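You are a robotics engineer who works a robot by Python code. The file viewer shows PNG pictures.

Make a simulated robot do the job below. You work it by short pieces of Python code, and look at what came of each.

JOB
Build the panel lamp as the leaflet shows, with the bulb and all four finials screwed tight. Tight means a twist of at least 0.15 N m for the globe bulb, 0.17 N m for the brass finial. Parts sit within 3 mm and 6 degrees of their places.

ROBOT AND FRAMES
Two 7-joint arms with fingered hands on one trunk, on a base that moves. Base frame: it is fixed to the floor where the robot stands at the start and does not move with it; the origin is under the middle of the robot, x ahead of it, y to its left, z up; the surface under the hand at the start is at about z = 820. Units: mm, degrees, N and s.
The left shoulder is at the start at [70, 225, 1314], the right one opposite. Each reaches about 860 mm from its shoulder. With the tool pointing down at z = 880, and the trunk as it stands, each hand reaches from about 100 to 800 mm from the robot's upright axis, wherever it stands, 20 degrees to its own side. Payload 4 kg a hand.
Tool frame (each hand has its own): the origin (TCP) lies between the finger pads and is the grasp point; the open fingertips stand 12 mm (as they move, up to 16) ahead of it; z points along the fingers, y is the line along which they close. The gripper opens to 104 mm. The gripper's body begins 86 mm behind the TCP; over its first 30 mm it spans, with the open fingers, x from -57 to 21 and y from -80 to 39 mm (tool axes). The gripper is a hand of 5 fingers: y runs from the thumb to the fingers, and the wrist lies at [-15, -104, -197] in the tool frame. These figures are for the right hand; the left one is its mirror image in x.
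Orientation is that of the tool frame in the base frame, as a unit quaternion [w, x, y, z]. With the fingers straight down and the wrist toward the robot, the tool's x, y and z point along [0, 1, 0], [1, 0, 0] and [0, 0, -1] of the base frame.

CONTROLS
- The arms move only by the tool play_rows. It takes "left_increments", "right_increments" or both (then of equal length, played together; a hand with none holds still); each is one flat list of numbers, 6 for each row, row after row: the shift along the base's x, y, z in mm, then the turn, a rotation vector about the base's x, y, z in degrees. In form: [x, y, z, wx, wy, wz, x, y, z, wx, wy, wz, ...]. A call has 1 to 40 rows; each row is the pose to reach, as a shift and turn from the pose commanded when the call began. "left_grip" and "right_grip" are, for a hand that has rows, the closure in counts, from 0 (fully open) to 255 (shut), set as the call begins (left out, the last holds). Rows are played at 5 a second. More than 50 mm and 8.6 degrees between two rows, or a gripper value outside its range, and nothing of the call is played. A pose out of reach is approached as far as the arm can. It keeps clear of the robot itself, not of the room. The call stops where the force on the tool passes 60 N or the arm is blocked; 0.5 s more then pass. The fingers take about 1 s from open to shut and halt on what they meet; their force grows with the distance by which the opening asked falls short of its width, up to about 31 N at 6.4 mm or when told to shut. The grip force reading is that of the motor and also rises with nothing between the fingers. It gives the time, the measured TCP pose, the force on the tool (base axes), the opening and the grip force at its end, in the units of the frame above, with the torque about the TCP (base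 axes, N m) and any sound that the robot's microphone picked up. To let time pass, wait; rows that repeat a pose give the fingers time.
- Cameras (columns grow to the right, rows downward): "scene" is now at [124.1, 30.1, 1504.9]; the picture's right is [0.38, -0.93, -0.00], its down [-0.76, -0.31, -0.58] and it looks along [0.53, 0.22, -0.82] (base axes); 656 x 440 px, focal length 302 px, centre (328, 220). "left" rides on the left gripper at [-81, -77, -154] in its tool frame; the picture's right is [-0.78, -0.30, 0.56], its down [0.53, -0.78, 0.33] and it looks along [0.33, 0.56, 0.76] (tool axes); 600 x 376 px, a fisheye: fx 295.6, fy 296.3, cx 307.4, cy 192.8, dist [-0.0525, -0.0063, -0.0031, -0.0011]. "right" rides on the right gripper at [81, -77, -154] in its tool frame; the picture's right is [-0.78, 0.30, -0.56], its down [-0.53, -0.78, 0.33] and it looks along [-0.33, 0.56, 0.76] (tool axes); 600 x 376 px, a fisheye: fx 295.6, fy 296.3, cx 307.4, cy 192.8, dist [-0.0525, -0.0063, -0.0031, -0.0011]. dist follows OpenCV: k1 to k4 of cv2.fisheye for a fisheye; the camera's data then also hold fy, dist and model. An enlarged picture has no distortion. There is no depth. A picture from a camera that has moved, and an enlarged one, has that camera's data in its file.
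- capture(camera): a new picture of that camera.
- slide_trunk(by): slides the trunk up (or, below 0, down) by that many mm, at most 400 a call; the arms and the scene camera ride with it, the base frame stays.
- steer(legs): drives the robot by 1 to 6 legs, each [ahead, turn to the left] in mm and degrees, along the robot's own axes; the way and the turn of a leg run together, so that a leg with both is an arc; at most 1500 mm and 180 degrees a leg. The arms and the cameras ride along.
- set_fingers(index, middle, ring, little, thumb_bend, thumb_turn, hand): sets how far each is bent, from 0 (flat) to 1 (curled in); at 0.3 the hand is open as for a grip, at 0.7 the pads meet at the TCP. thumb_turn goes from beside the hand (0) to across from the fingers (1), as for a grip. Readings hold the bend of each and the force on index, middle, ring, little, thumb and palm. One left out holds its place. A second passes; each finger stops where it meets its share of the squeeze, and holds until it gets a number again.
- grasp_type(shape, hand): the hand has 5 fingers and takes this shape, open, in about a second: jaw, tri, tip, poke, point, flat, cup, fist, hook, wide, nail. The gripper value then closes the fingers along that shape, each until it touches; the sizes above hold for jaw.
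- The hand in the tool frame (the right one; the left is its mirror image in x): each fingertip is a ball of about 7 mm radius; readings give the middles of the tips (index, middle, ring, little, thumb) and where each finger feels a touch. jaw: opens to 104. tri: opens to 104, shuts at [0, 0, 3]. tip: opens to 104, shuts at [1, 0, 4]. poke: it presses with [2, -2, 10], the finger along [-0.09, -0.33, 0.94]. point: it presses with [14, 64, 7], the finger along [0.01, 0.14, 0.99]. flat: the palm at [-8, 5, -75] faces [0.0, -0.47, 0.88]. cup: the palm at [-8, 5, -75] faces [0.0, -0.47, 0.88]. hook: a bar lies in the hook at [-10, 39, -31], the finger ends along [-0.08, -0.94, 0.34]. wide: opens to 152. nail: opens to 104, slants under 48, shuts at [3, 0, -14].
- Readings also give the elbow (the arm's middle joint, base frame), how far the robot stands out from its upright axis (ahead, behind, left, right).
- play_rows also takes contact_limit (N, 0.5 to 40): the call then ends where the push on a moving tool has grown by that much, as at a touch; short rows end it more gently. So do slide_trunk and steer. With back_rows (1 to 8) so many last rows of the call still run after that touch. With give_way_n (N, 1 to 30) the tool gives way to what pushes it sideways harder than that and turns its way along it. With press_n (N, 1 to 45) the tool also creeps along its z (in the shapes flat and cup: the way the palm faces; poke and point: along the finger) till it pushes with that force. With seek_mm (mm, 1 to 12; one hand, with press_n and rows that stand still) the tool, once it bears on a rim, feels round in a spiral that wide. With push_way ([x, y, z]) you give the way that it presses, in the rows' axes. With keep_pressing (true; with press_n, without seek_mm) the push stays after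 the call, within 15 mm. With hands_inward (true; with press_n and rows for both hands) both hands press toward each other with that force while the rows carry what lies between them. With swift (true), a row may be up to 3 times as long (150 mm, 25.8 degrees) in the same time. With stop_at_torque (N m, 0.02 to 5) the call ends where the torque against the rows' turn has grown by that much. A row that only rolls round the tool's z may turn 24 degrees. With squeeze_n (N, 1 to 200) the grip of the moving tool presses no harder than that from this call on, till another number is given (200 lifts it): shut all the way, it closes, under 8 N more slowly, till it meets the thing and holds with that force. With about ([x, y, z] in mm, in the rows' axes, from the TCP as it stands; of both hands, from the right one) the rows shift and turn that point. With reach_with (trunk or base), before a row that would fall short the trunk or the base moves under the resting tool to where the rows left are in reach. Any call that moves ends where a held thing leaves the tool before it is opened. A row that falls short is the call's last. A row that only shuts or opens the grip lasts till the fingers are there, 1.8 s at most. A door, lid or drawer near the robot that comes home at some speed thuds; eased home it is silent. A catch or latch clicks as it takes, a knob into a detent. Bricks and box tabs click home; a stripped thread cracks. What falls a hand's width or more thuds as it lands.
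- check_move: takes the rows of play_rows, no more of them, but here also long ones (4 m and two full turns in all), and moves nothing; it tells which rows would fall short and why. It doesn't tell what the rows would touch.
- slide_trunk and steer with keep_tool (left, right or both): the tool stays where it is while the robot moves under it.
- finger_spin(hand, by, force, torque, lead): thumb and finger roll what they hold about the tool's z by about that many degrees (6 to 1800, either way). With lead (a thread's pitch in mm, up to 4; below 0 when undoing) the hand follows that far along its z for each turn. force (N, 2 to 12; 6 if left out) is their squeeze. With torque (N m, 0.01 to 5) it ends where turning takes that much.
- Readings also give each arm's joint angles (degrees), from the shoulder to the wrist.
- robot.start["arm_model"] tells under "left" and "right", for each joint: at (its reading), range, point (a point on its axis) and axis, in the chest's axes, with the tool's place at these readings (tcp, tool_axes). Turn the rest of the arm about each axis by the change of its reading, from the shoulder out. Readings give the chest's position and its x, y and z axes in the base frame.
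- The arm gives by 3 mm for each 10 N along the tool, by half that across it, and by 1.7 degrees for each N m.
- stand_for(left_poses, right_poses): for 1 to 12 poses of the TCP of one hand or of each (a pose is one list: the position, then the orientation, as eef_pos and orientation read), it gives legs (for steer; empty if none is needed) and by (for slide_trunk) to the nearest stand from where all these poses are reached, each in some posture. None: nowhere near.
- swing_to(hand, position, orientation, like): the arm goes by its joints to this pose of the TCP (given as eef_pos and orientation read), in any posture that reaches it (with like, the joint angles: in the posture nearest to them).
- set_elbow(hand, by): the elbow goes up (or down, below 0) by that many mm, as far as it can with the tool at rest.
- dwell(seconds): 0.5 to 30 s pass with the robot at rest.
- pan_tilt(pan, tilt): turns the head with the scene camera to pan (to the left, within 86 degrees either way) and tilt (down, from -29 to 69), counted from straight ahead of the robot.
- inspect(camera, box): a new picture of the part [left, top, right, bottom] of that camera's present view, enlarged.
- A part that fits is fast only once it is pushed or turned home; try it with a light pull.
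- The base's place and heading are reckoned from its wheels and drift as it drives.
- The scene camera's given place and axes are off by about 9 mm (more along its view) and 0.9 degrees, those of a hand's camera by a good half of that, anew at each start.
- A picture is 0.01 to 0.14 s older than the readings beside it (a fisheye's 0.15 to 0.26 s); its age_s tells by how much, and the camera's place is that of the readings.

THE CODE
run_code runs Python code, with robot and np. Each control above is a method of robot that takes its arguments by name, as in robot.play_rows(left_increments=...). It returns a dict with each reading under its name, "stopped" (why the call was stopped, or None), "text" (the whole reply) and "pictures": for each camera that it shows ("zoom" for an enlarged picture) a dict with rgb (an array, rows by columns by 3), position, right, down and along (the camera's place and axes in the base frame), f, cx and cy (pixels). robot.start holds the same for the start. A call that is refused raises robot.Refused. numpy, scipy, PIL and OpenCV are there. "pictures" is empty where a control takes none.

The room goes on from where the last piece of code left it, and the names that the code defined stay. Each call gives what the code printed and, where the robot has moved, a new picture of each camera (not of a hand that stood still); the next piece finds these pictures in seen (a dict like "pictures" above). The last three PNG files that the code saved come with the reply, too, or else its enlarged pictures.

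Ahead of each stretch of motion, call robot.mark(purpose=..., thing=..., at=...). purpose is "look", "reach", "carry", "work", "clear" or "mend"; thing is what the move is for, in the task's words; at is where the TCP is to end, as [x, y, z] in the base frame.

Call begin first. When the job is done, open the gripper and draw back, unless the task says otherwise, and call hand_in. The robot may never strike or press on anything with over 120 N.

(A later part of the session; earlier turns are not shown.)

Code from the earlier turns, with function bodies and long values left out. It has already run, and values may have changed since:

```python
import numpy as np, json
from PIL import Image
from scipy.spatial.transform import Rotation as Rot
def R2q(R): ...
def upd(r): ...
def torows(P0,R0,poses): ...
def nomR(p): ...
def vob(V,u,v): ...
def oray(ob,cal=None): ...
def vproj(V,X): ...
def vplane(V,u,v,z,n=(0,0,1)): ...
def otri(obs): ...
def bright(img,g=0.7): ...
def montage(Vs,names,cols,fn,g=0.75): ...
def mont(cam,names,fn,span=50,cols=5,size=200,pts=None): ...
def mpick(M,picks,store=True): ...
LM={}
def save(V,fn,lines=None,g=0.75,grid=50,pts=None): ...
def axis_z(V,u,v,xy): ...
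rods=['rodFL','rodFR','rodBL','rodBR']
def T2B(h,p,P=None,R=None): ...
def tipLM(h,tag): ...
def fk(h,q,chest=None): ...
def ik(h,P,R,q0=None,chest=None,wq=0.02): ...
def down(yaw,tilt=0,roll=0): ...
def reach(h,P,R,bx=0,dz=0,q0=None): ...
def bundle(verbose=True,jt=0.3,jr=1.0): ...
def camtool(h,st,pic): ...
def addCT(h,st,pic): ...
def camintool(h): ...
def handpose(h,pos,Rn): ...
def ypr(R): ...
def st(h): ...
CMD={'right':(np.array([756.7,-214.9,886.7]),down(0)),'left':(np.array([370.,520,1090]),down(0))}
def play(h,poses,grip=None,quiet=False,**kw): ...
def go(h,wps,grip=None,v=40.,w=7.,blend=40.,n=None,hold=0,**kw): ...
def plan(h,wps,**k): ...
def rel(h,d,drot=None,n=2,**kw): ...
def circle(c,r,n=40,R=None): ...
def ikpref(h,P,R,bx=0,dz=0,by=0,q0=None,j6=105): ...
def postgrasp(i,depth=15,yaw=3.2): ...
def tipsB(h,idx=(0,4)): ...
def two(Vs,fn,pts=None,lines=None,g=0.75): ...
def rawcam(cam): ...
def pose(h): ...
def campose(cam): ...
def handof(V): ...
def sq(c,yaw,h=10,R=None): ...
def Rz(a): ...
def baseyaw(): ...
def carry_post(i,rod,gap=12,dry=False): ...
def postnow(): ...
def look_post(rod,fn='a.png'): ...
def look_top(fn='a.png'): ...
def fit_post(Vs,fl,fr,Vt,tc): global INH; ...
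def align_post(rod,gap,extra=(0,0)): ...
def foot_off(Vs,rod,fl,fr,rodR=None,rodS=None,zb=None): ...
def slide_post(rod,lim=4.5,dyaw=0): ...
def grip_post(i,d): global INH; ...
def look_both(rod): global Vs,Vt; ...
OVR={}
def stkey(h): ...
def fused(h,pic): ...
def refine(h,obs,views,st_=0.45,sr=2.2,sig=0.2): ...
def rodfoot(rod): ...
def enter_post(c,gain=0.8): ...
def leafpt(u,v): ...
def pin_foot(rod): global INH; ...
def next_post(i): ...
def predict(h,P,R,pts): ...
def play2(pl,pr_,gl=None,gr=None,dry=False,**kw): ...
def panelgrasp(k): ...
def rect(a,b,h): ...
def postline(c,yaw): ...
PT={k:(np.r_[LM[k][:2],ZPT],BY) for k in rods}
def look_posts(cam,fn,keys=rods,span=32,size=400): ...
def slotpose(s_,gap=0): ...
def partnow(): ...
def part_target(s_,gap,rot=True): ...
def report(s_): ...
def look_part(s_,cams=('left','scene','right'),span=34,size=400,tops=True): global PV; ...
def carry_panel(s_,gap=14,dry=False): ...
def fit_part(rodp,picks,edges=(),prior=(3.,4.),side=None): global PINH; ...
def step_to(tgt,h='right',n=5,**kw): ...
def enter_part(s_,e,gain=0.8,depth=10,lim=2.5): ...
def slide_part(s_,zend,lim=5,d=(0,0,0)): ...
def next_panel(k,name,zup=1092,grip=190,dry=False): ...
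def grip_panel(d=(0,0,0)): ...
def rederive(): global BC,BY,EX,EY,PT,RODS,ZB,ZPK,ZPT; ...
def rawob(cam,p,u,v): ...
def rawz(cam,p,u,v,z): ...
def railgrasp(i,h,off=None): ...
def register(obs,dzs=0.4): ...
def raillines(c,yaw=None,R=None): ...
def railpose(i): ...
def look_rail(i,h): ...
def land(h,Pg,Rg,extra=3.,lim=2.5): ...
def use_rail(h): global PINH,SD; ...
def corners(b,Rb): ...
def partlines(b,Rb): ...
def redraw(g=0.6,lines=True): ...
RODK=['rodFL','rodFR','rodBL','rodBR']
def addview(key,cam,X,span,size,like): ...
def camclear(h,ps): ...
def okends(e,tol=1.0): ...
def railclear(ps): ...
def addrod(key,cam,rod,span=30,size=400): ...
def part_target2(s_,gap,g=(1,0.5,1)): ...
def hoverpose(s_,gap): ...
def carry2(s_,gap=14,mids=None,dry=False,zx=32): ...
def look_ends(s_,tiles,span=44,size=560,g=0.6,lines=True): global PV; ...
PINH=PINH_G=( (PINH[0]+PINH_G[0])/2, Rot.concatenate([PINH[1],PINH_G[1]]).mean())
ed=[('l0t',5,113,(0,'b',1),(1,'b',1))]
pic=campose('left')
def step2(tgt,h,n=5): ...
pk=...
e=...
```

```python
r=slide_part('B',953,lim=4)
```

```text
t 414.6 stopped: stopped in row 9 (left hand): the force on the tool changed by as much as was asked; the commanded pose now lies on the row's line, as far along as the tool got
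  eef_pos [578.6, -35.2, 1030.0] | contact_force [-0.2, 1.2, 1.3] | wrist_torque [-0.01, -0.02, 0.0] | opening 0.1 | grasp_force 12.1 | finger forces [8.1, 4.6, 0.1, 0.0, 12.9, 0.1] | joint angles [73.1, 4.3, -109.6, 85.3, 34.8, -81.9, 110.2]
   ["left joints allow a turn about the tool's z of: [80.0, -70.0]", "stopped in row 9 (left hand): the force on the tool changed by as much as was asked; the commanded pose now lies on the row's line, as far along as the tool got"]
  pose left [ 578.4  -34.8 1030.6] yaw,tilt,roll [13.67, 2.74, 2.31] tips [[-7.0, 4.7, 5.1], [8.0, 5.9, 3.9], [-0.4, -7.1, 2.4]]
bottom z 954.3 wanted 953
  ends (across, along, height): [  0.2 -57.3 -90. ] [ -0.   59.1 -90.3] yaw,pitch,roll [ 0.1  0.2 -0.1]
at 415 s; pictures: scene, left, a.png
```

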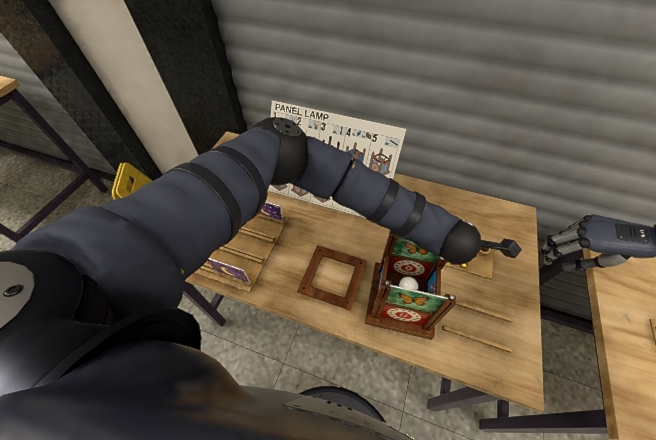

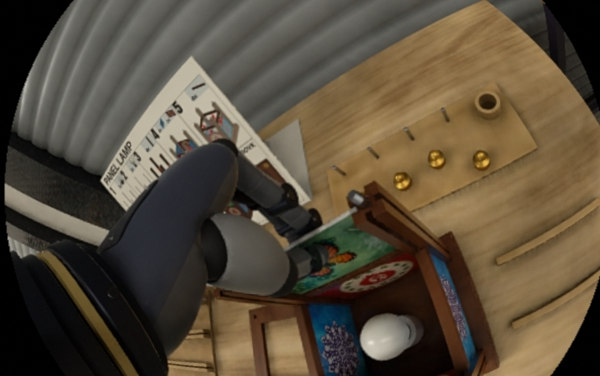

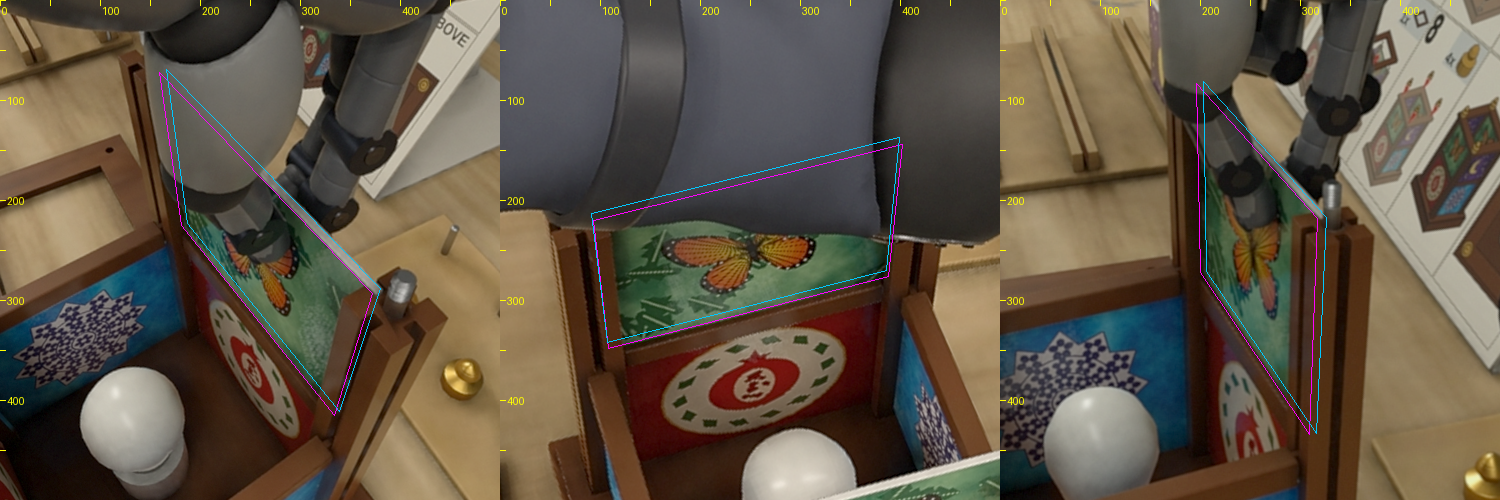

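```python
PINH=PINH_G=( (PINH[0]+PINH_G[0])/2, Rot.concatenate([PINH[1],PINH_G[1]]).mean())
r=next_panel('p3','purple upper panel',zup=1092)
```

```text
21 every row is in reach
t 420.3 stopped: None
  eef_pos [611.5, 430.4, 905.3] | contact_force [-0.1, -0.1, -0.4] | wrist_torque [0.0, 0.01, -0.02] | opening 24.2 | grasp_force 0.0 | finger forces [0.0, 0.0, 0.1, 0.0, 0.1, 0.0] | joint angles [61.1, 52.7, -112.3, 65.4, 29.4, -12.9, 77.0]
   ["left joints allow a turn about the tool's z of: [60.0, -110.0]"]
  pose left [612.  430.8 906.1] yaw,tilt,roll [3.45, 0.18, 0.1] tips [[-7.9, 21.4, 4.6], [7.7, 20.0, 3.7], [-0.6, -20.7, 2.9]]
off [ 1.7 -0.1 -0.4]
at 420 s; pictures: scene, left, a.png
```

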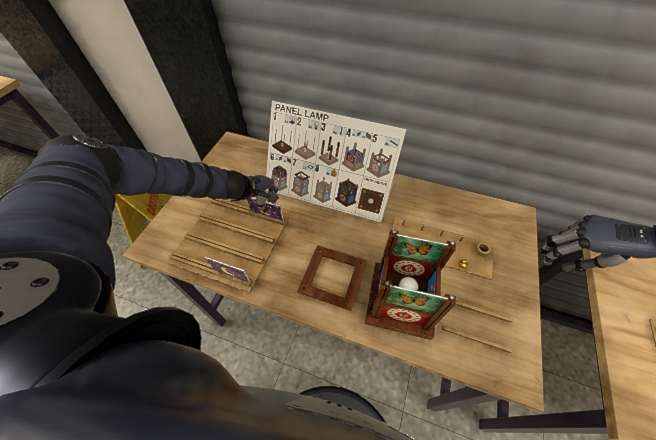

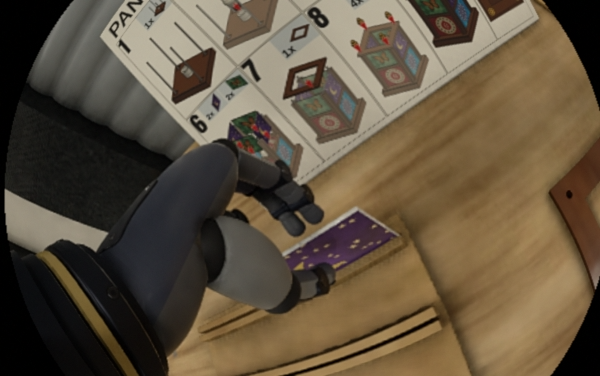

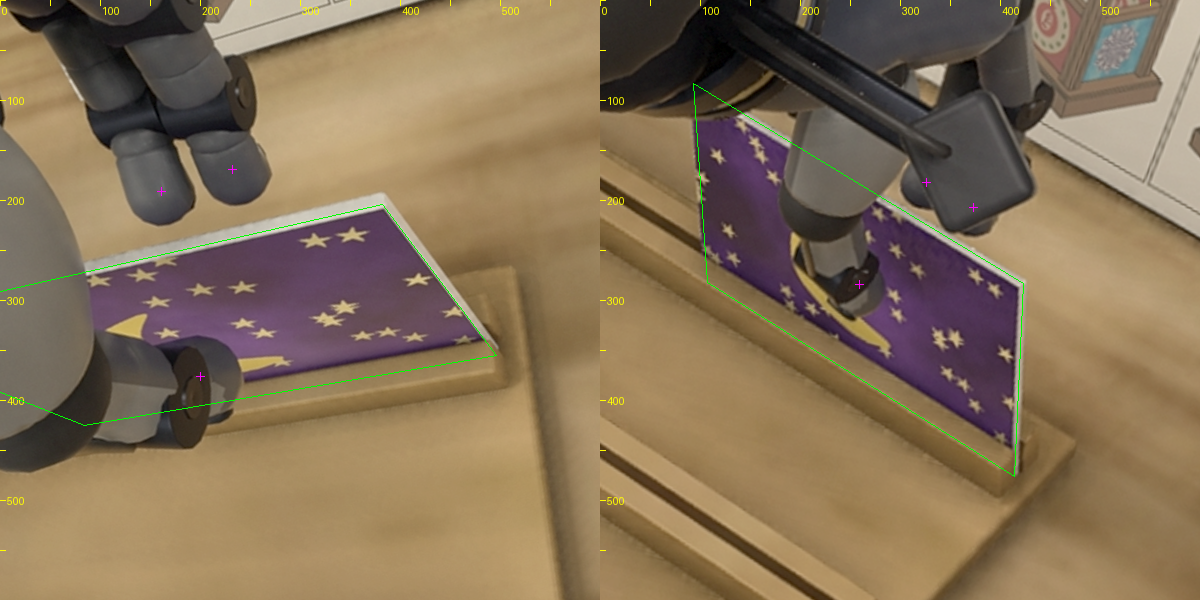

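```python
z=robot.inspect(camera='left',box=[265,0,445,150])['pictures']['zoom']['rgb'];Image.fromarray(z).save('c.png')
ok=grip_panel();print(ok)
if ok:
    r=carry2('R',14,[(580,250,-30,0.4),(545,90,3,0.8)],zx=34)
    if r:
        look_ends('R',['l0','r0','r1','l0t','s0','s1'],span=40,size=500)
        Vs=[addrod('rFL','right','rodFL'),addrod('rBL','right','rodBL'),addrod('l1','left','rodBR'),addrod('lFL','left','rodFL')]
        two(Vs,'b.png',lines=[postline(*PT[k]) for k in rods],pts=[LM[k] for k in RODK],g=0.65)
```

```text
t 422.2 stopped: None
  eef_pos [611.8, 430.4, 905.4] | contact_force [0.5, 0.4, -0.4] | wrist_torque [-0.02, -0.01, 0.02] | opening 0.0 | grasp_force 11.4 | finger forces [6.4, 4.9, 0.1, 0.0, 11.1, 0.1] | joint angles [61.0, 52.8, -112.1, 65.5, 29.2, -13.0, 77.1]
   ["left joints allow a turn about the tool's z of: [60.0, -110.0]"]
  pose left [612.2 430.8 906.1] yaw,tilt,roll [3.44, 0.12, 0.11] tips [[-10.0, 4.2, 4.1], [8.2, 4.2, 3.7], [-0.1, -8.6, 3.0]]
True
20 every row is in reach
t 426.7 stopped: None
  eef_pos [504.6, -99.1, 1134.6] | contact_force [0.0, -0.4, 0.3] | wrist_torque [-0.01, 0.01, 0.02] | opening 0.0 | grasp_force 12.6 | finger forces [5.2, 4.6, 0.1, 0.0, 9.9, 0.0] | joint angles [92.6, 15.4, -114.5, 100.2, 74.0, -27.4, 17.5]
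   ["left joints allow a turn about the tool's z of: [0.0, 0.0]"]
  pose left [ 505.1  -98.6 1134.9] yaw,tilt,roll [-76.92, 2.89, 1.92] tips [[-8.8, 3.9, 3.7], [8.0, 4.9, 2.3], [0.4, -9.0, 2.1]]
  ends (across, along, height): [ -0.8 -59.   13.1] [-1.4 57.4 13.1] yaw,pitch,roll [ 0.3  0.  -0. ]
at 427 s; pictures: scene, left, c.png, a.png, b.png
```

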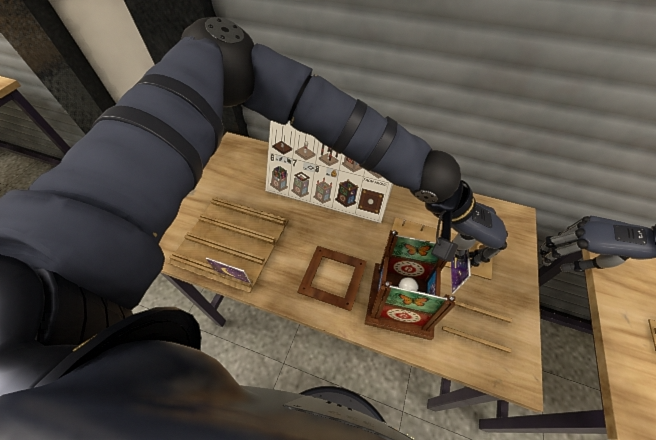

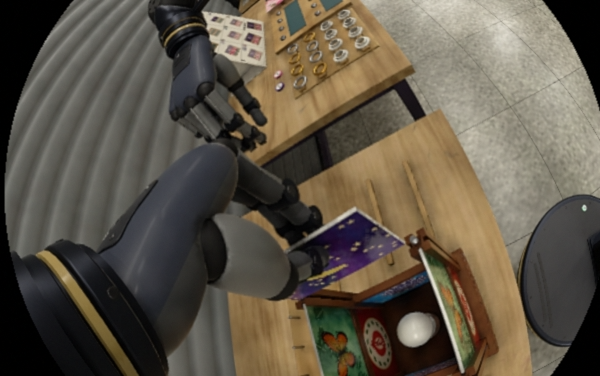

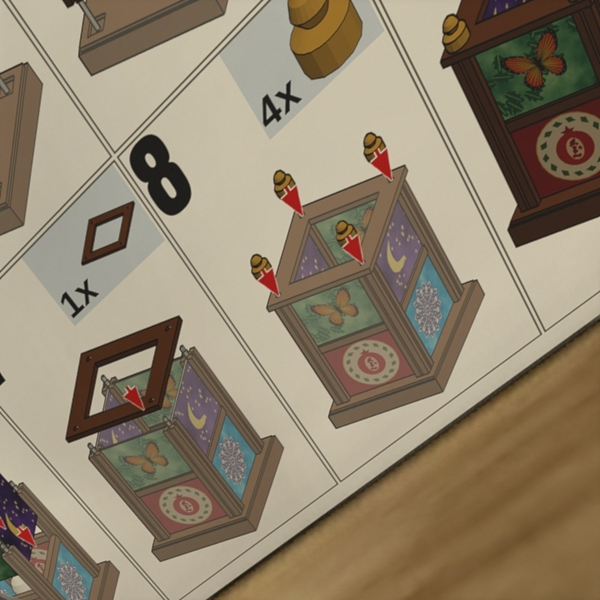

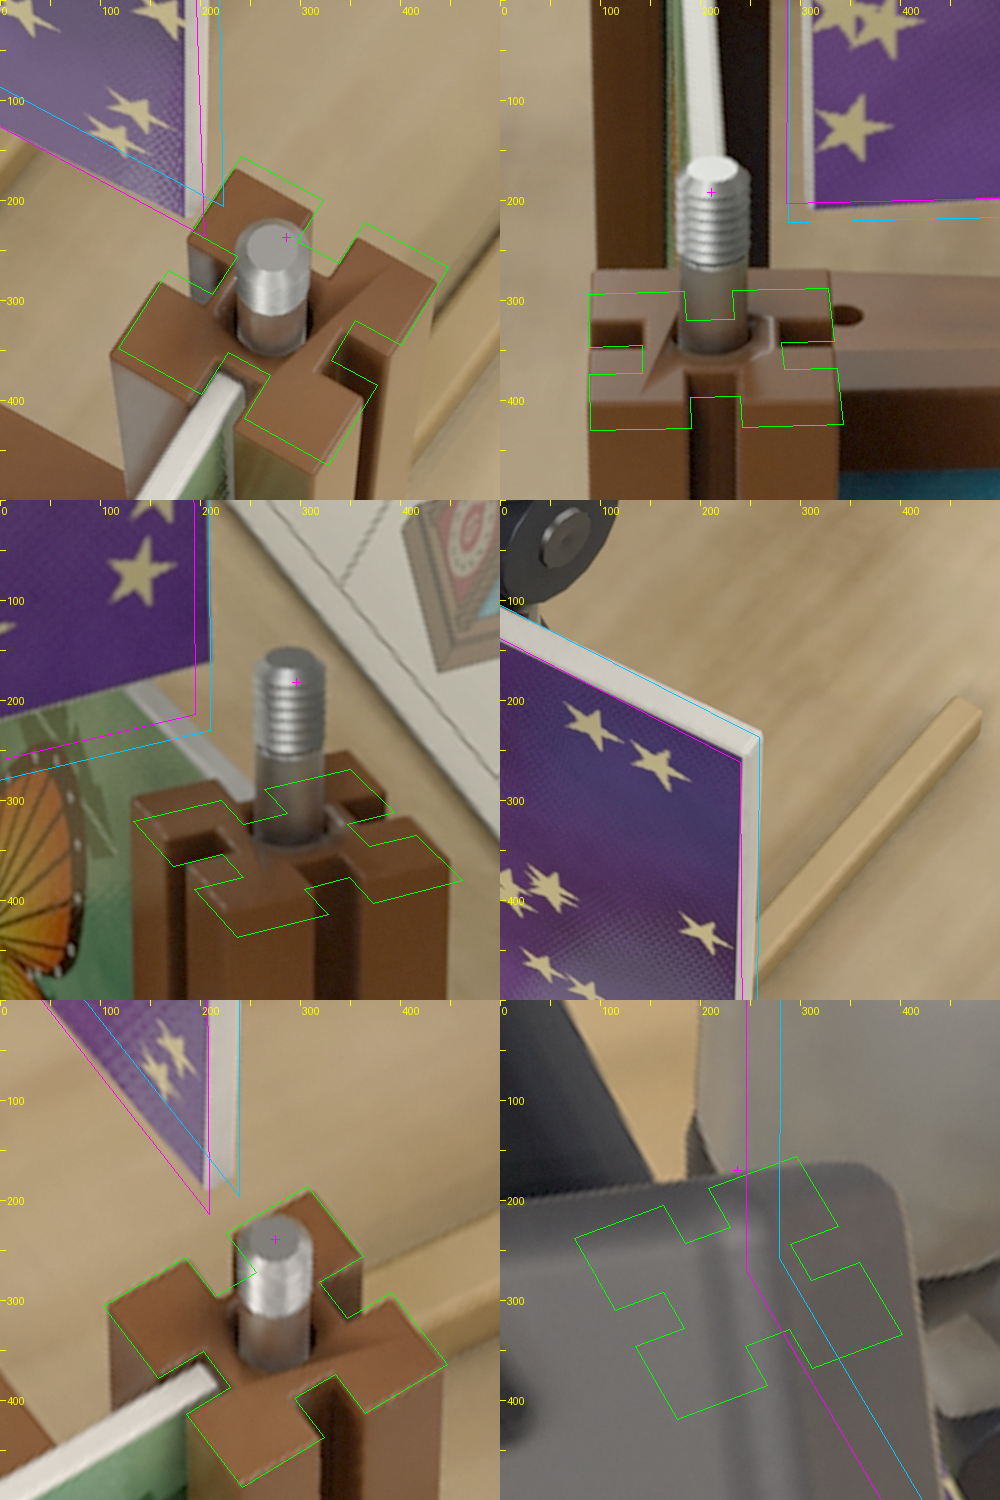

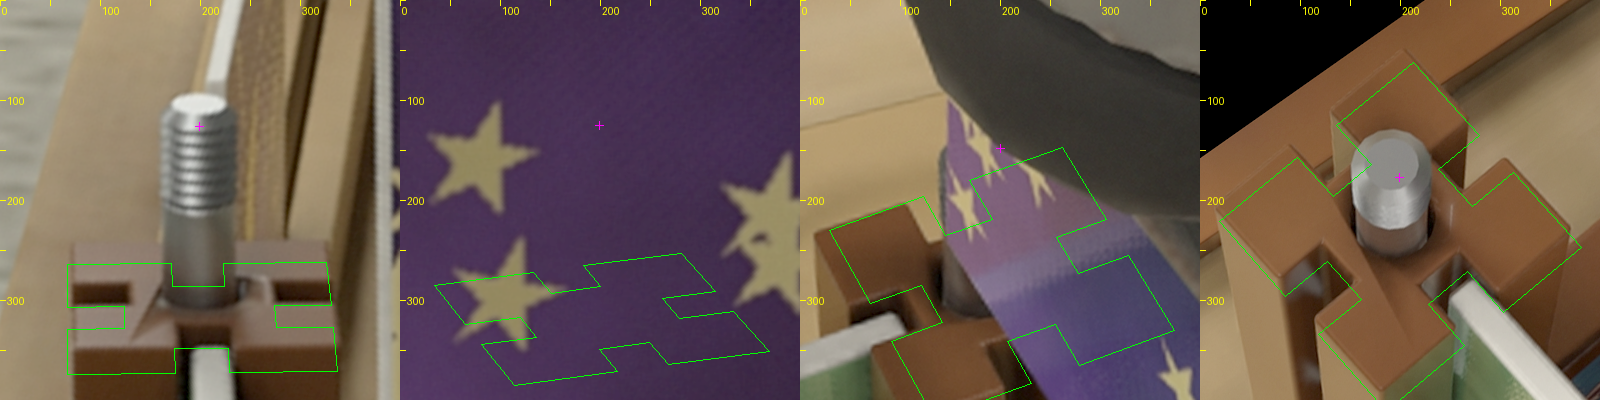

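```python
pk=[('l0',186,219,(0,'f',0)),('l0',208,193,(0,'b',0)),('r0',314,211,(0,'b',0)),('r1',210,162,(1,'b',0)),
 ('l0t',243,257,(0,'f',1)),('l0t',262,231,(0,'b',1)),('s0',205,191,(0,'f',0)),('s0',236,172,(0,'b',0)),('l1',147,236,(1,'f',0))]
ed=[('l0t',5,104,(0,'b',1),(1,'b',1))]
e=fit_part({'l0':(273,246),'r0':(213,170),'r1':(289,159),'s0':(275,239),'rFL':(199,104),'lFL':(192,163)},pk,ed,side='R')
```

```text
refine left [-0.2 -1.2 -0.  -0.7  0.2 -1.3] cost 2.0
refine right [ 0.  -1.5 -1.1 -0.7  0.6 -0.8] cost 4.2
scene shift [-0.1 -0.  -0. ]
moved [ 0.4  1.5  1.1  0.6 -1.2  2.1] res [0.37, 0.64, 0.09, 0.15, 0.1, 0.09, 0.45, 0.31, 0.25, 0.15]
  ends (across, along, height): [  0.5 -57.2  13. ] [-4.1 59.1 15.5] yaw,pitch,roll [2.3 0.3 1.2]
at 427 s; pictures: none, as the robot has not moved
```

```python
r=step2(part_target2('R',5,g=(1,0.8,1)),'left')
look_ends('R',['l0','r0','r1','l1','s0'],span=36,size=500)
```

```text
t 428.0 stopped: None
  eef_pos [506.5, -99.9, 1125.7] | contact_force [0.6, 0.3, -1.0] | wrist_torque [0.02, 0.03, -0.02] | opening 0.0 | grasp_force 11.9 | finger forces [6.1, 4.2, 0.0, 0.0, 10.4, 0.1] | joint angles [91.5, 15.1, -114.9, 97.6, 82.1, -25.5, 7.7]
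   ["left joints allow a turn about the tool's z of: [0.0, 0.0]"]
  pose left [ 506.   -99.9 1126.4] yaw,tilt,roll [-79.24, 3.14, 0.45] tips [[-8.5, 4.5, 3.9], [9.0, 5.6, 3.2], [-0.2, -7.8, 2.0]]
  ends (across, along, height): [ -0.5 -58.    5.5] [-0.4 58.4  5.1] yaw,pitch,roll [-0.   0.1 -0.2]
at 428 s; pictures: scene, left, a.png
```

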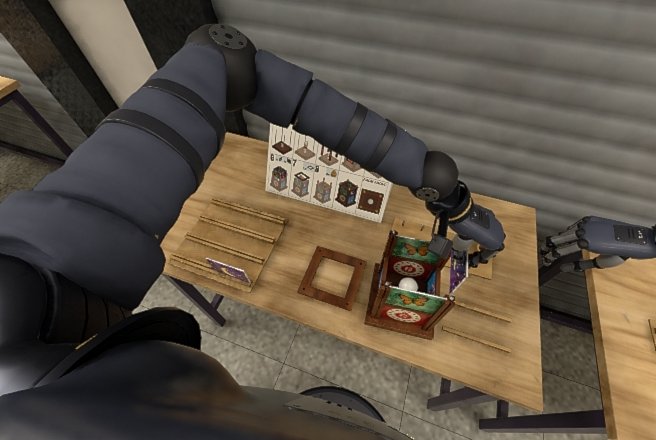

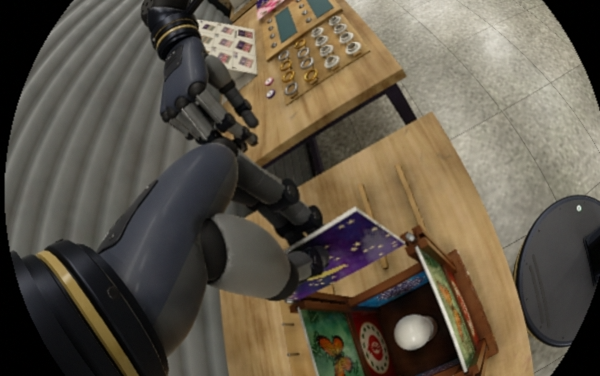

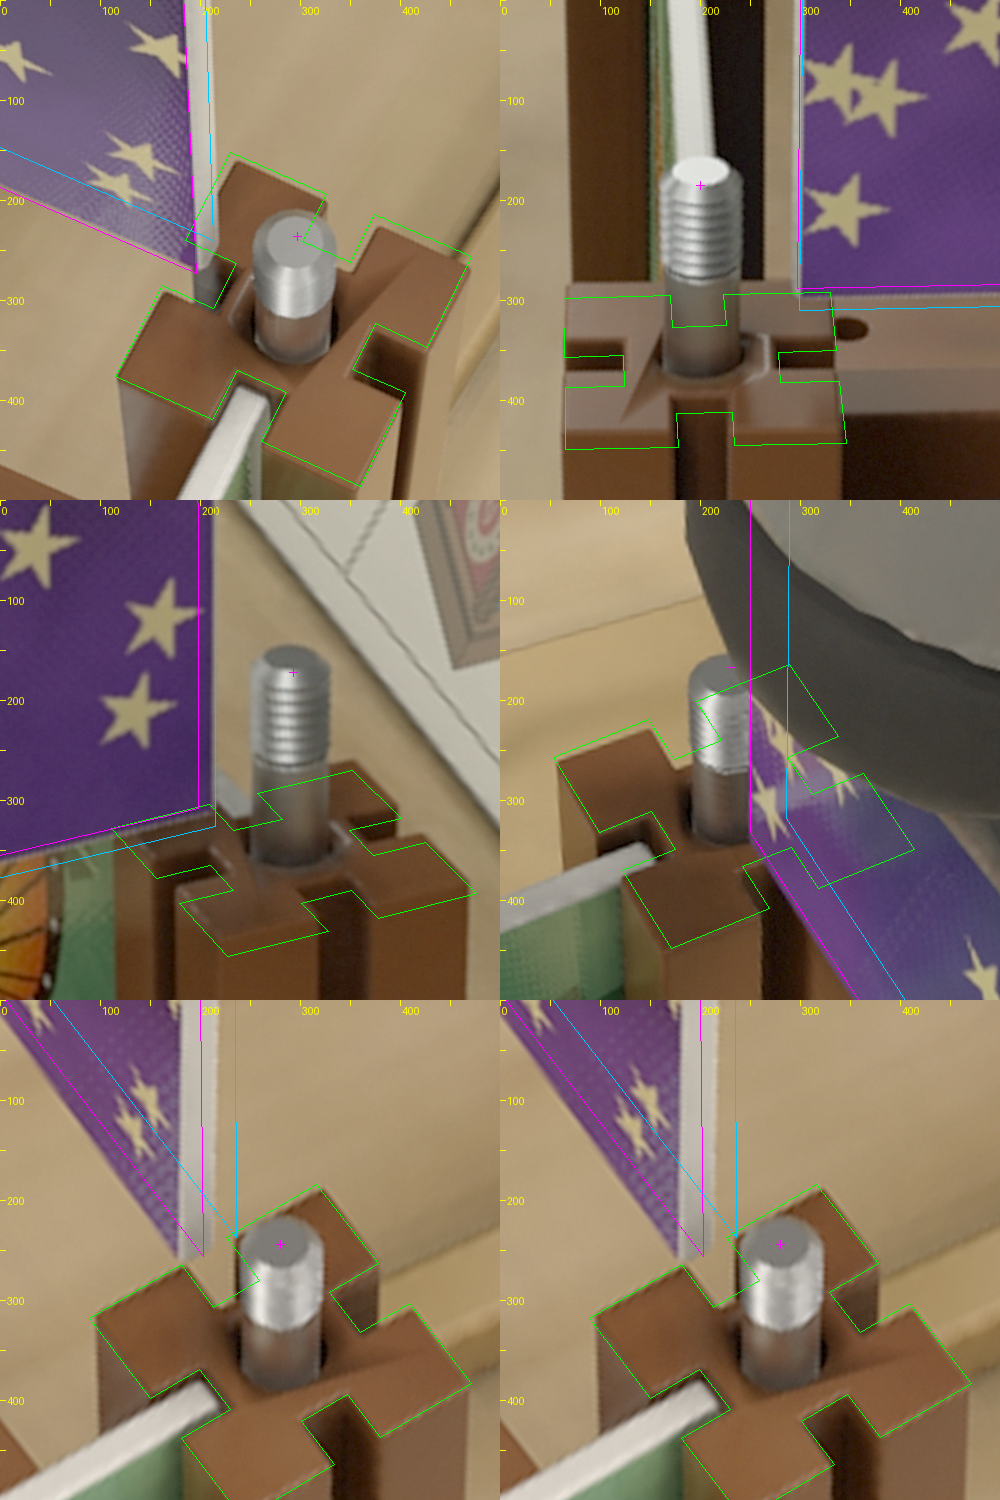

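```python
pk=[('l0',194,268,(0,'f',0)),('l0',220,239,(0,'b',0)),('r0',302,297,(0,'b',0)),('r1',211,304,(1,'b',0)),('l1',251,333,(1,'f',0)),('s0',180,263,(0,'f',0)),('s0',216,243,(0,'b',0))]
e=fit_part({'l0':(295,241),'r0':(201,171),'r1':(290,158),'s0':(281,244),'l1':(227,177)},pk,prior=(1.5,1.),side='R');redraw()
```

```text
refine left [-0.1 -0.2  0.8  0.1 -1.2 -1.3] cost 1.2
refine right [ 0.  -0.5 -0.6 -1.4  0.1 -0.1] cost 0.9
scene shift [-0.  0. -0.]
moved [-0.2 -0.1 -0.3  0.1 -0.2  0. ] res [0.57, 0.6, 0.15, 0.29, 0.12, 1.98, 1.78]
  ends (across, along, height): [ -0.3 -57.9   5.7] [-0.2 58.5  5.9] yaw,pitch,roll [-0.1  0.1  0.1]
at 428 s; pictures: a.png
```

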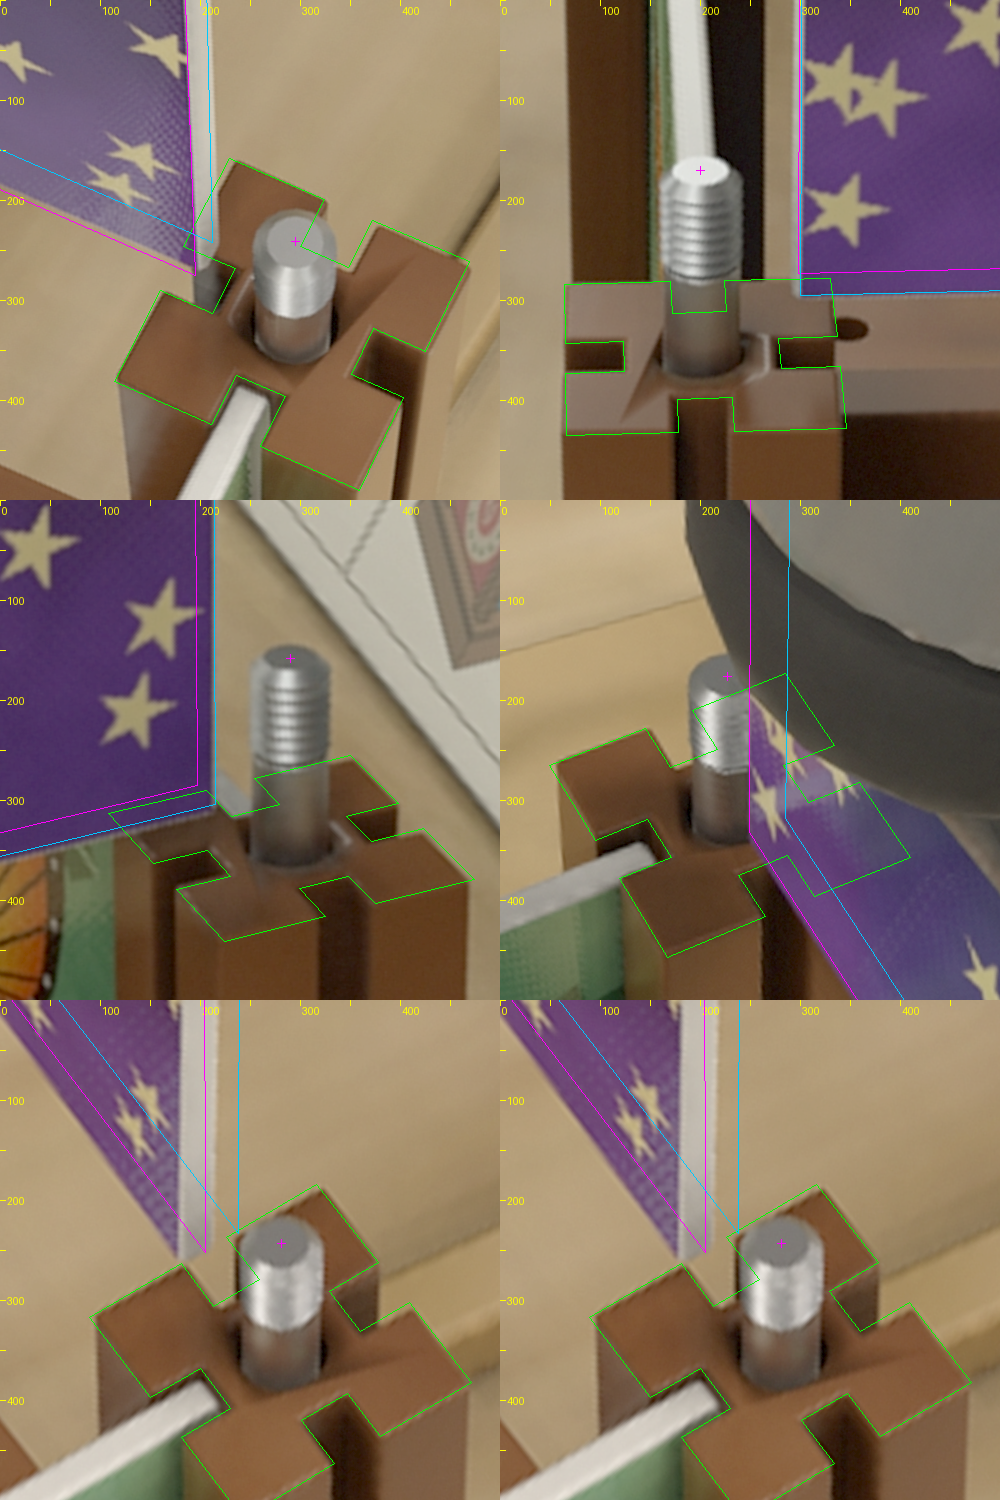

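```python
r=upd(robot.dwell(seconds=0.5));st('left')
look_ends('R',['l0','r0','r1','l1','s0'],span=36,size=500)
```

```text
pose left [ 505.9  -99.9 1126.5] yaw,tilt,roll [-79.25, 3.14, 0.46] tips [[-8.5, 4.5, 3.9], [9.0, 5.6, 3.2], [0.8, -8.0, 1.6]]
  ends (across, along, height): [ -0.4 -58.    5. ] [-0.4 58.4  5.1] yaw,pitch,roll [-0.   0.1  0. ]
at 429 s; pictures: scene, a.png
```

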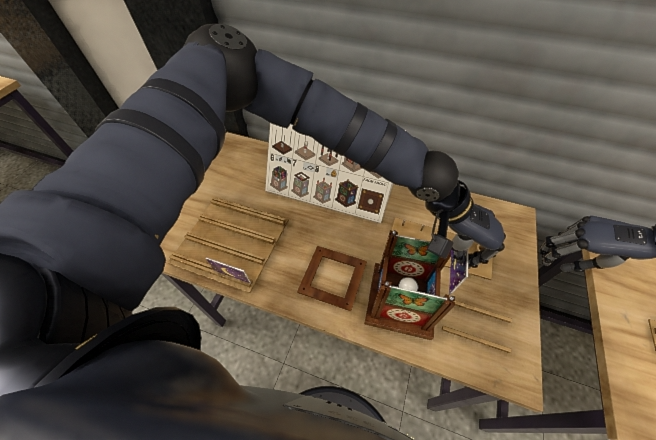

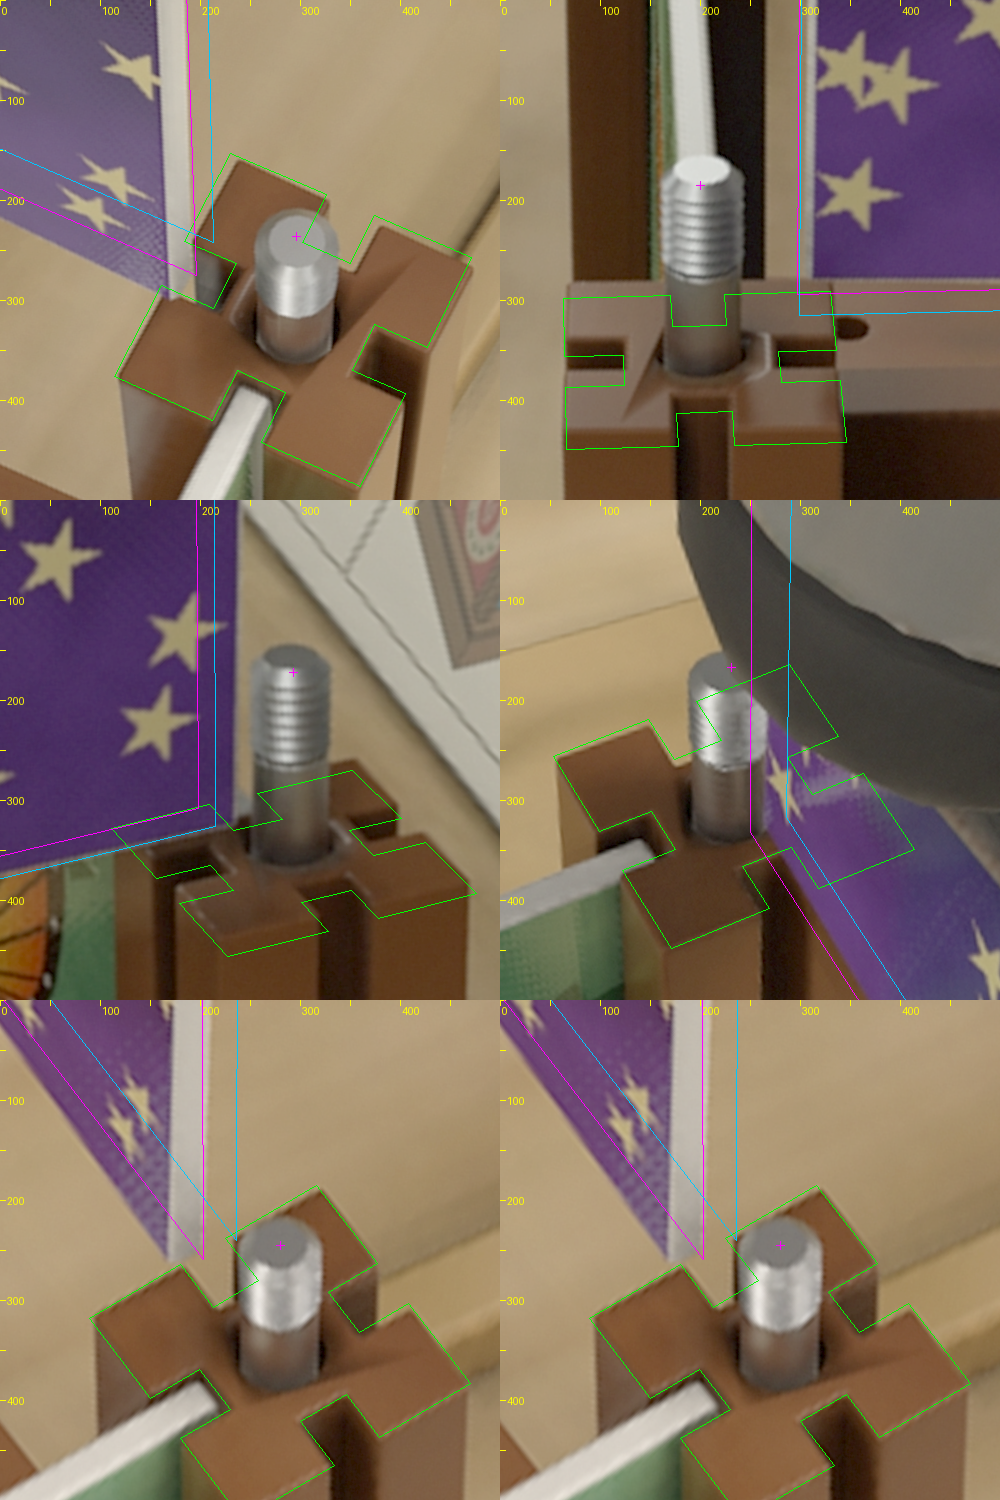

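```python
pk=[('l0',170,300,(0,'f',0)),('l0',196,271,(0,'b',0)),('r0',313,281,(0,'b',0)),('r1',233,318,(1,'b',0)),('l1',266,345,(1,'f',0)),('s0',167,262,(0,'f',0)),('s0',203,242,(0,'b',0))]
e=fit_part({'l0':(297,239),'r0':(202,170),'r1':(291,158),'s0':(279,244),'l1':(228,175)},pk,prior=(1.5,1.5),side='R')
```

```text
refine left [-0.  -0.1  0.5  0.1 -1.2 -1.8] cost 1.0
refine right [-0.  -0.5 -0.6 -1.4 -0.2  0.1] cost 0.9
scene shift [-0.1 -0.1 -0. ]
moved [ 1.1  0.6 -0.5  0.1  0.3 -1.7] res [0.14, 0.55, 0.17, 0.2, 1.51, 0.1, 0.2]
  ends (across, along, height): [ -2.8 -57.1   5.3] [ 1.  59.2  4.9] yaw,pitch,roll [-1.9  0.3 -0.2]
at 429 s; pictures: none, as the robot has not moved
```

```python
b,Rb=partnow();two([PV['l1'],PV['r1']],'b.png',g=0.5)
V1=addview('l1z','left',corners(b,Rb)[1,'f',0],20,(600,600),'l1');two([V1],'c.png',g=0.5,lines=partlines(b,Rb))
PV.pop('l1z');redraw()
```

```text
at 429 s; pictures: b.png, c.png, a.png
```

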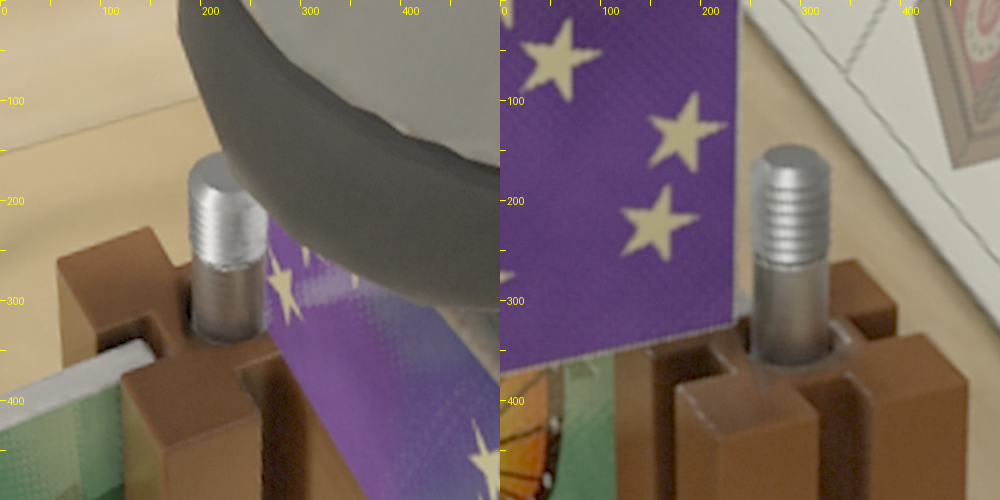

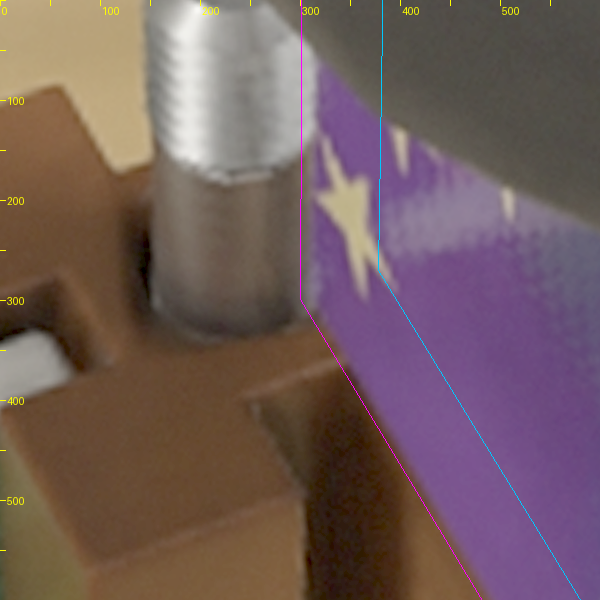

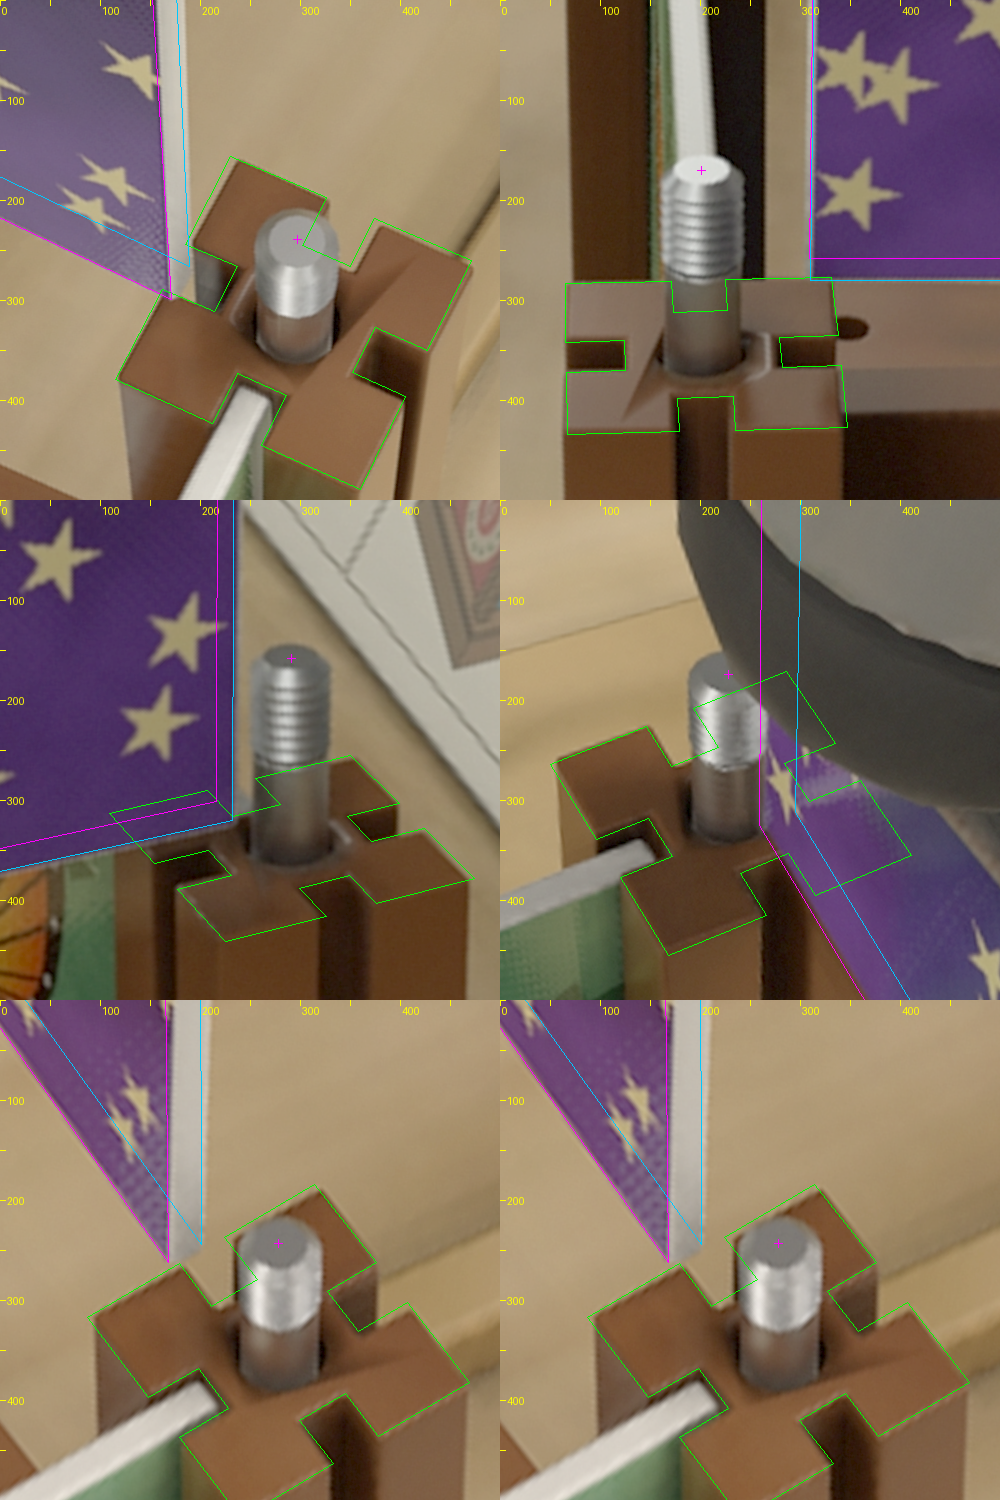

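```python
pk[4]=('l1',265,328,(1,'f',0));e=fit_part({},pk,prior=(1.5,1.5),side='R')
r=step_to(part_target2('R',2.5,g=(1,0,0)),'left',n=4)
look_ends('R',['l0','r0','r1','l1','s0'],span=36,size=500)
```

```text
moved [-0.1  0.1  0.1 -0.2 -0.1 -0.1] res [0.13, 0.55, 0.18, 0.17, 0.41, 0.1, 0.2]
  ends (across, along, height): [ -2.8 -57.1   5.3] [ 1.2 59.2  5.1] yaw,pitch,roll [-2.   0.1 -0.1]
t 429.4 stopped: None
  eef_pos [505.4, -101.0, 1123.7] | contact_force [0.8, 0.0, -1.3] | wrist_torque [-0.02, 0.01, -0.04] | opening 0.2 | grasp_force 12.4 | finger forces [6.1, 4.2, 0.1, 0.0, 10.3, 0.0] | joint angles [91.2, 14.9, -115.0, 98.2, 77.6, -25.7, 13.4]
   ["left joints allow a turn about the tool's z of: [0.0, 0.0]"]
  pose left [ 505.1 -101.  1123.9] yaw,tilt,roll [-77.48, 3.14, 0.39] tips [[-8.5, 4.5, 3.9], [9.0, 5.6, 3.2], [0.8, -8.0, 1.6]]
  ends (across, along, height): [ -0.6 -58.3   2.3] [-0.4 58.1  1.8] yaw,pitch,roll [-0.1  0.1 -0.3]
at 429 s; pictures: scene, a.png
```

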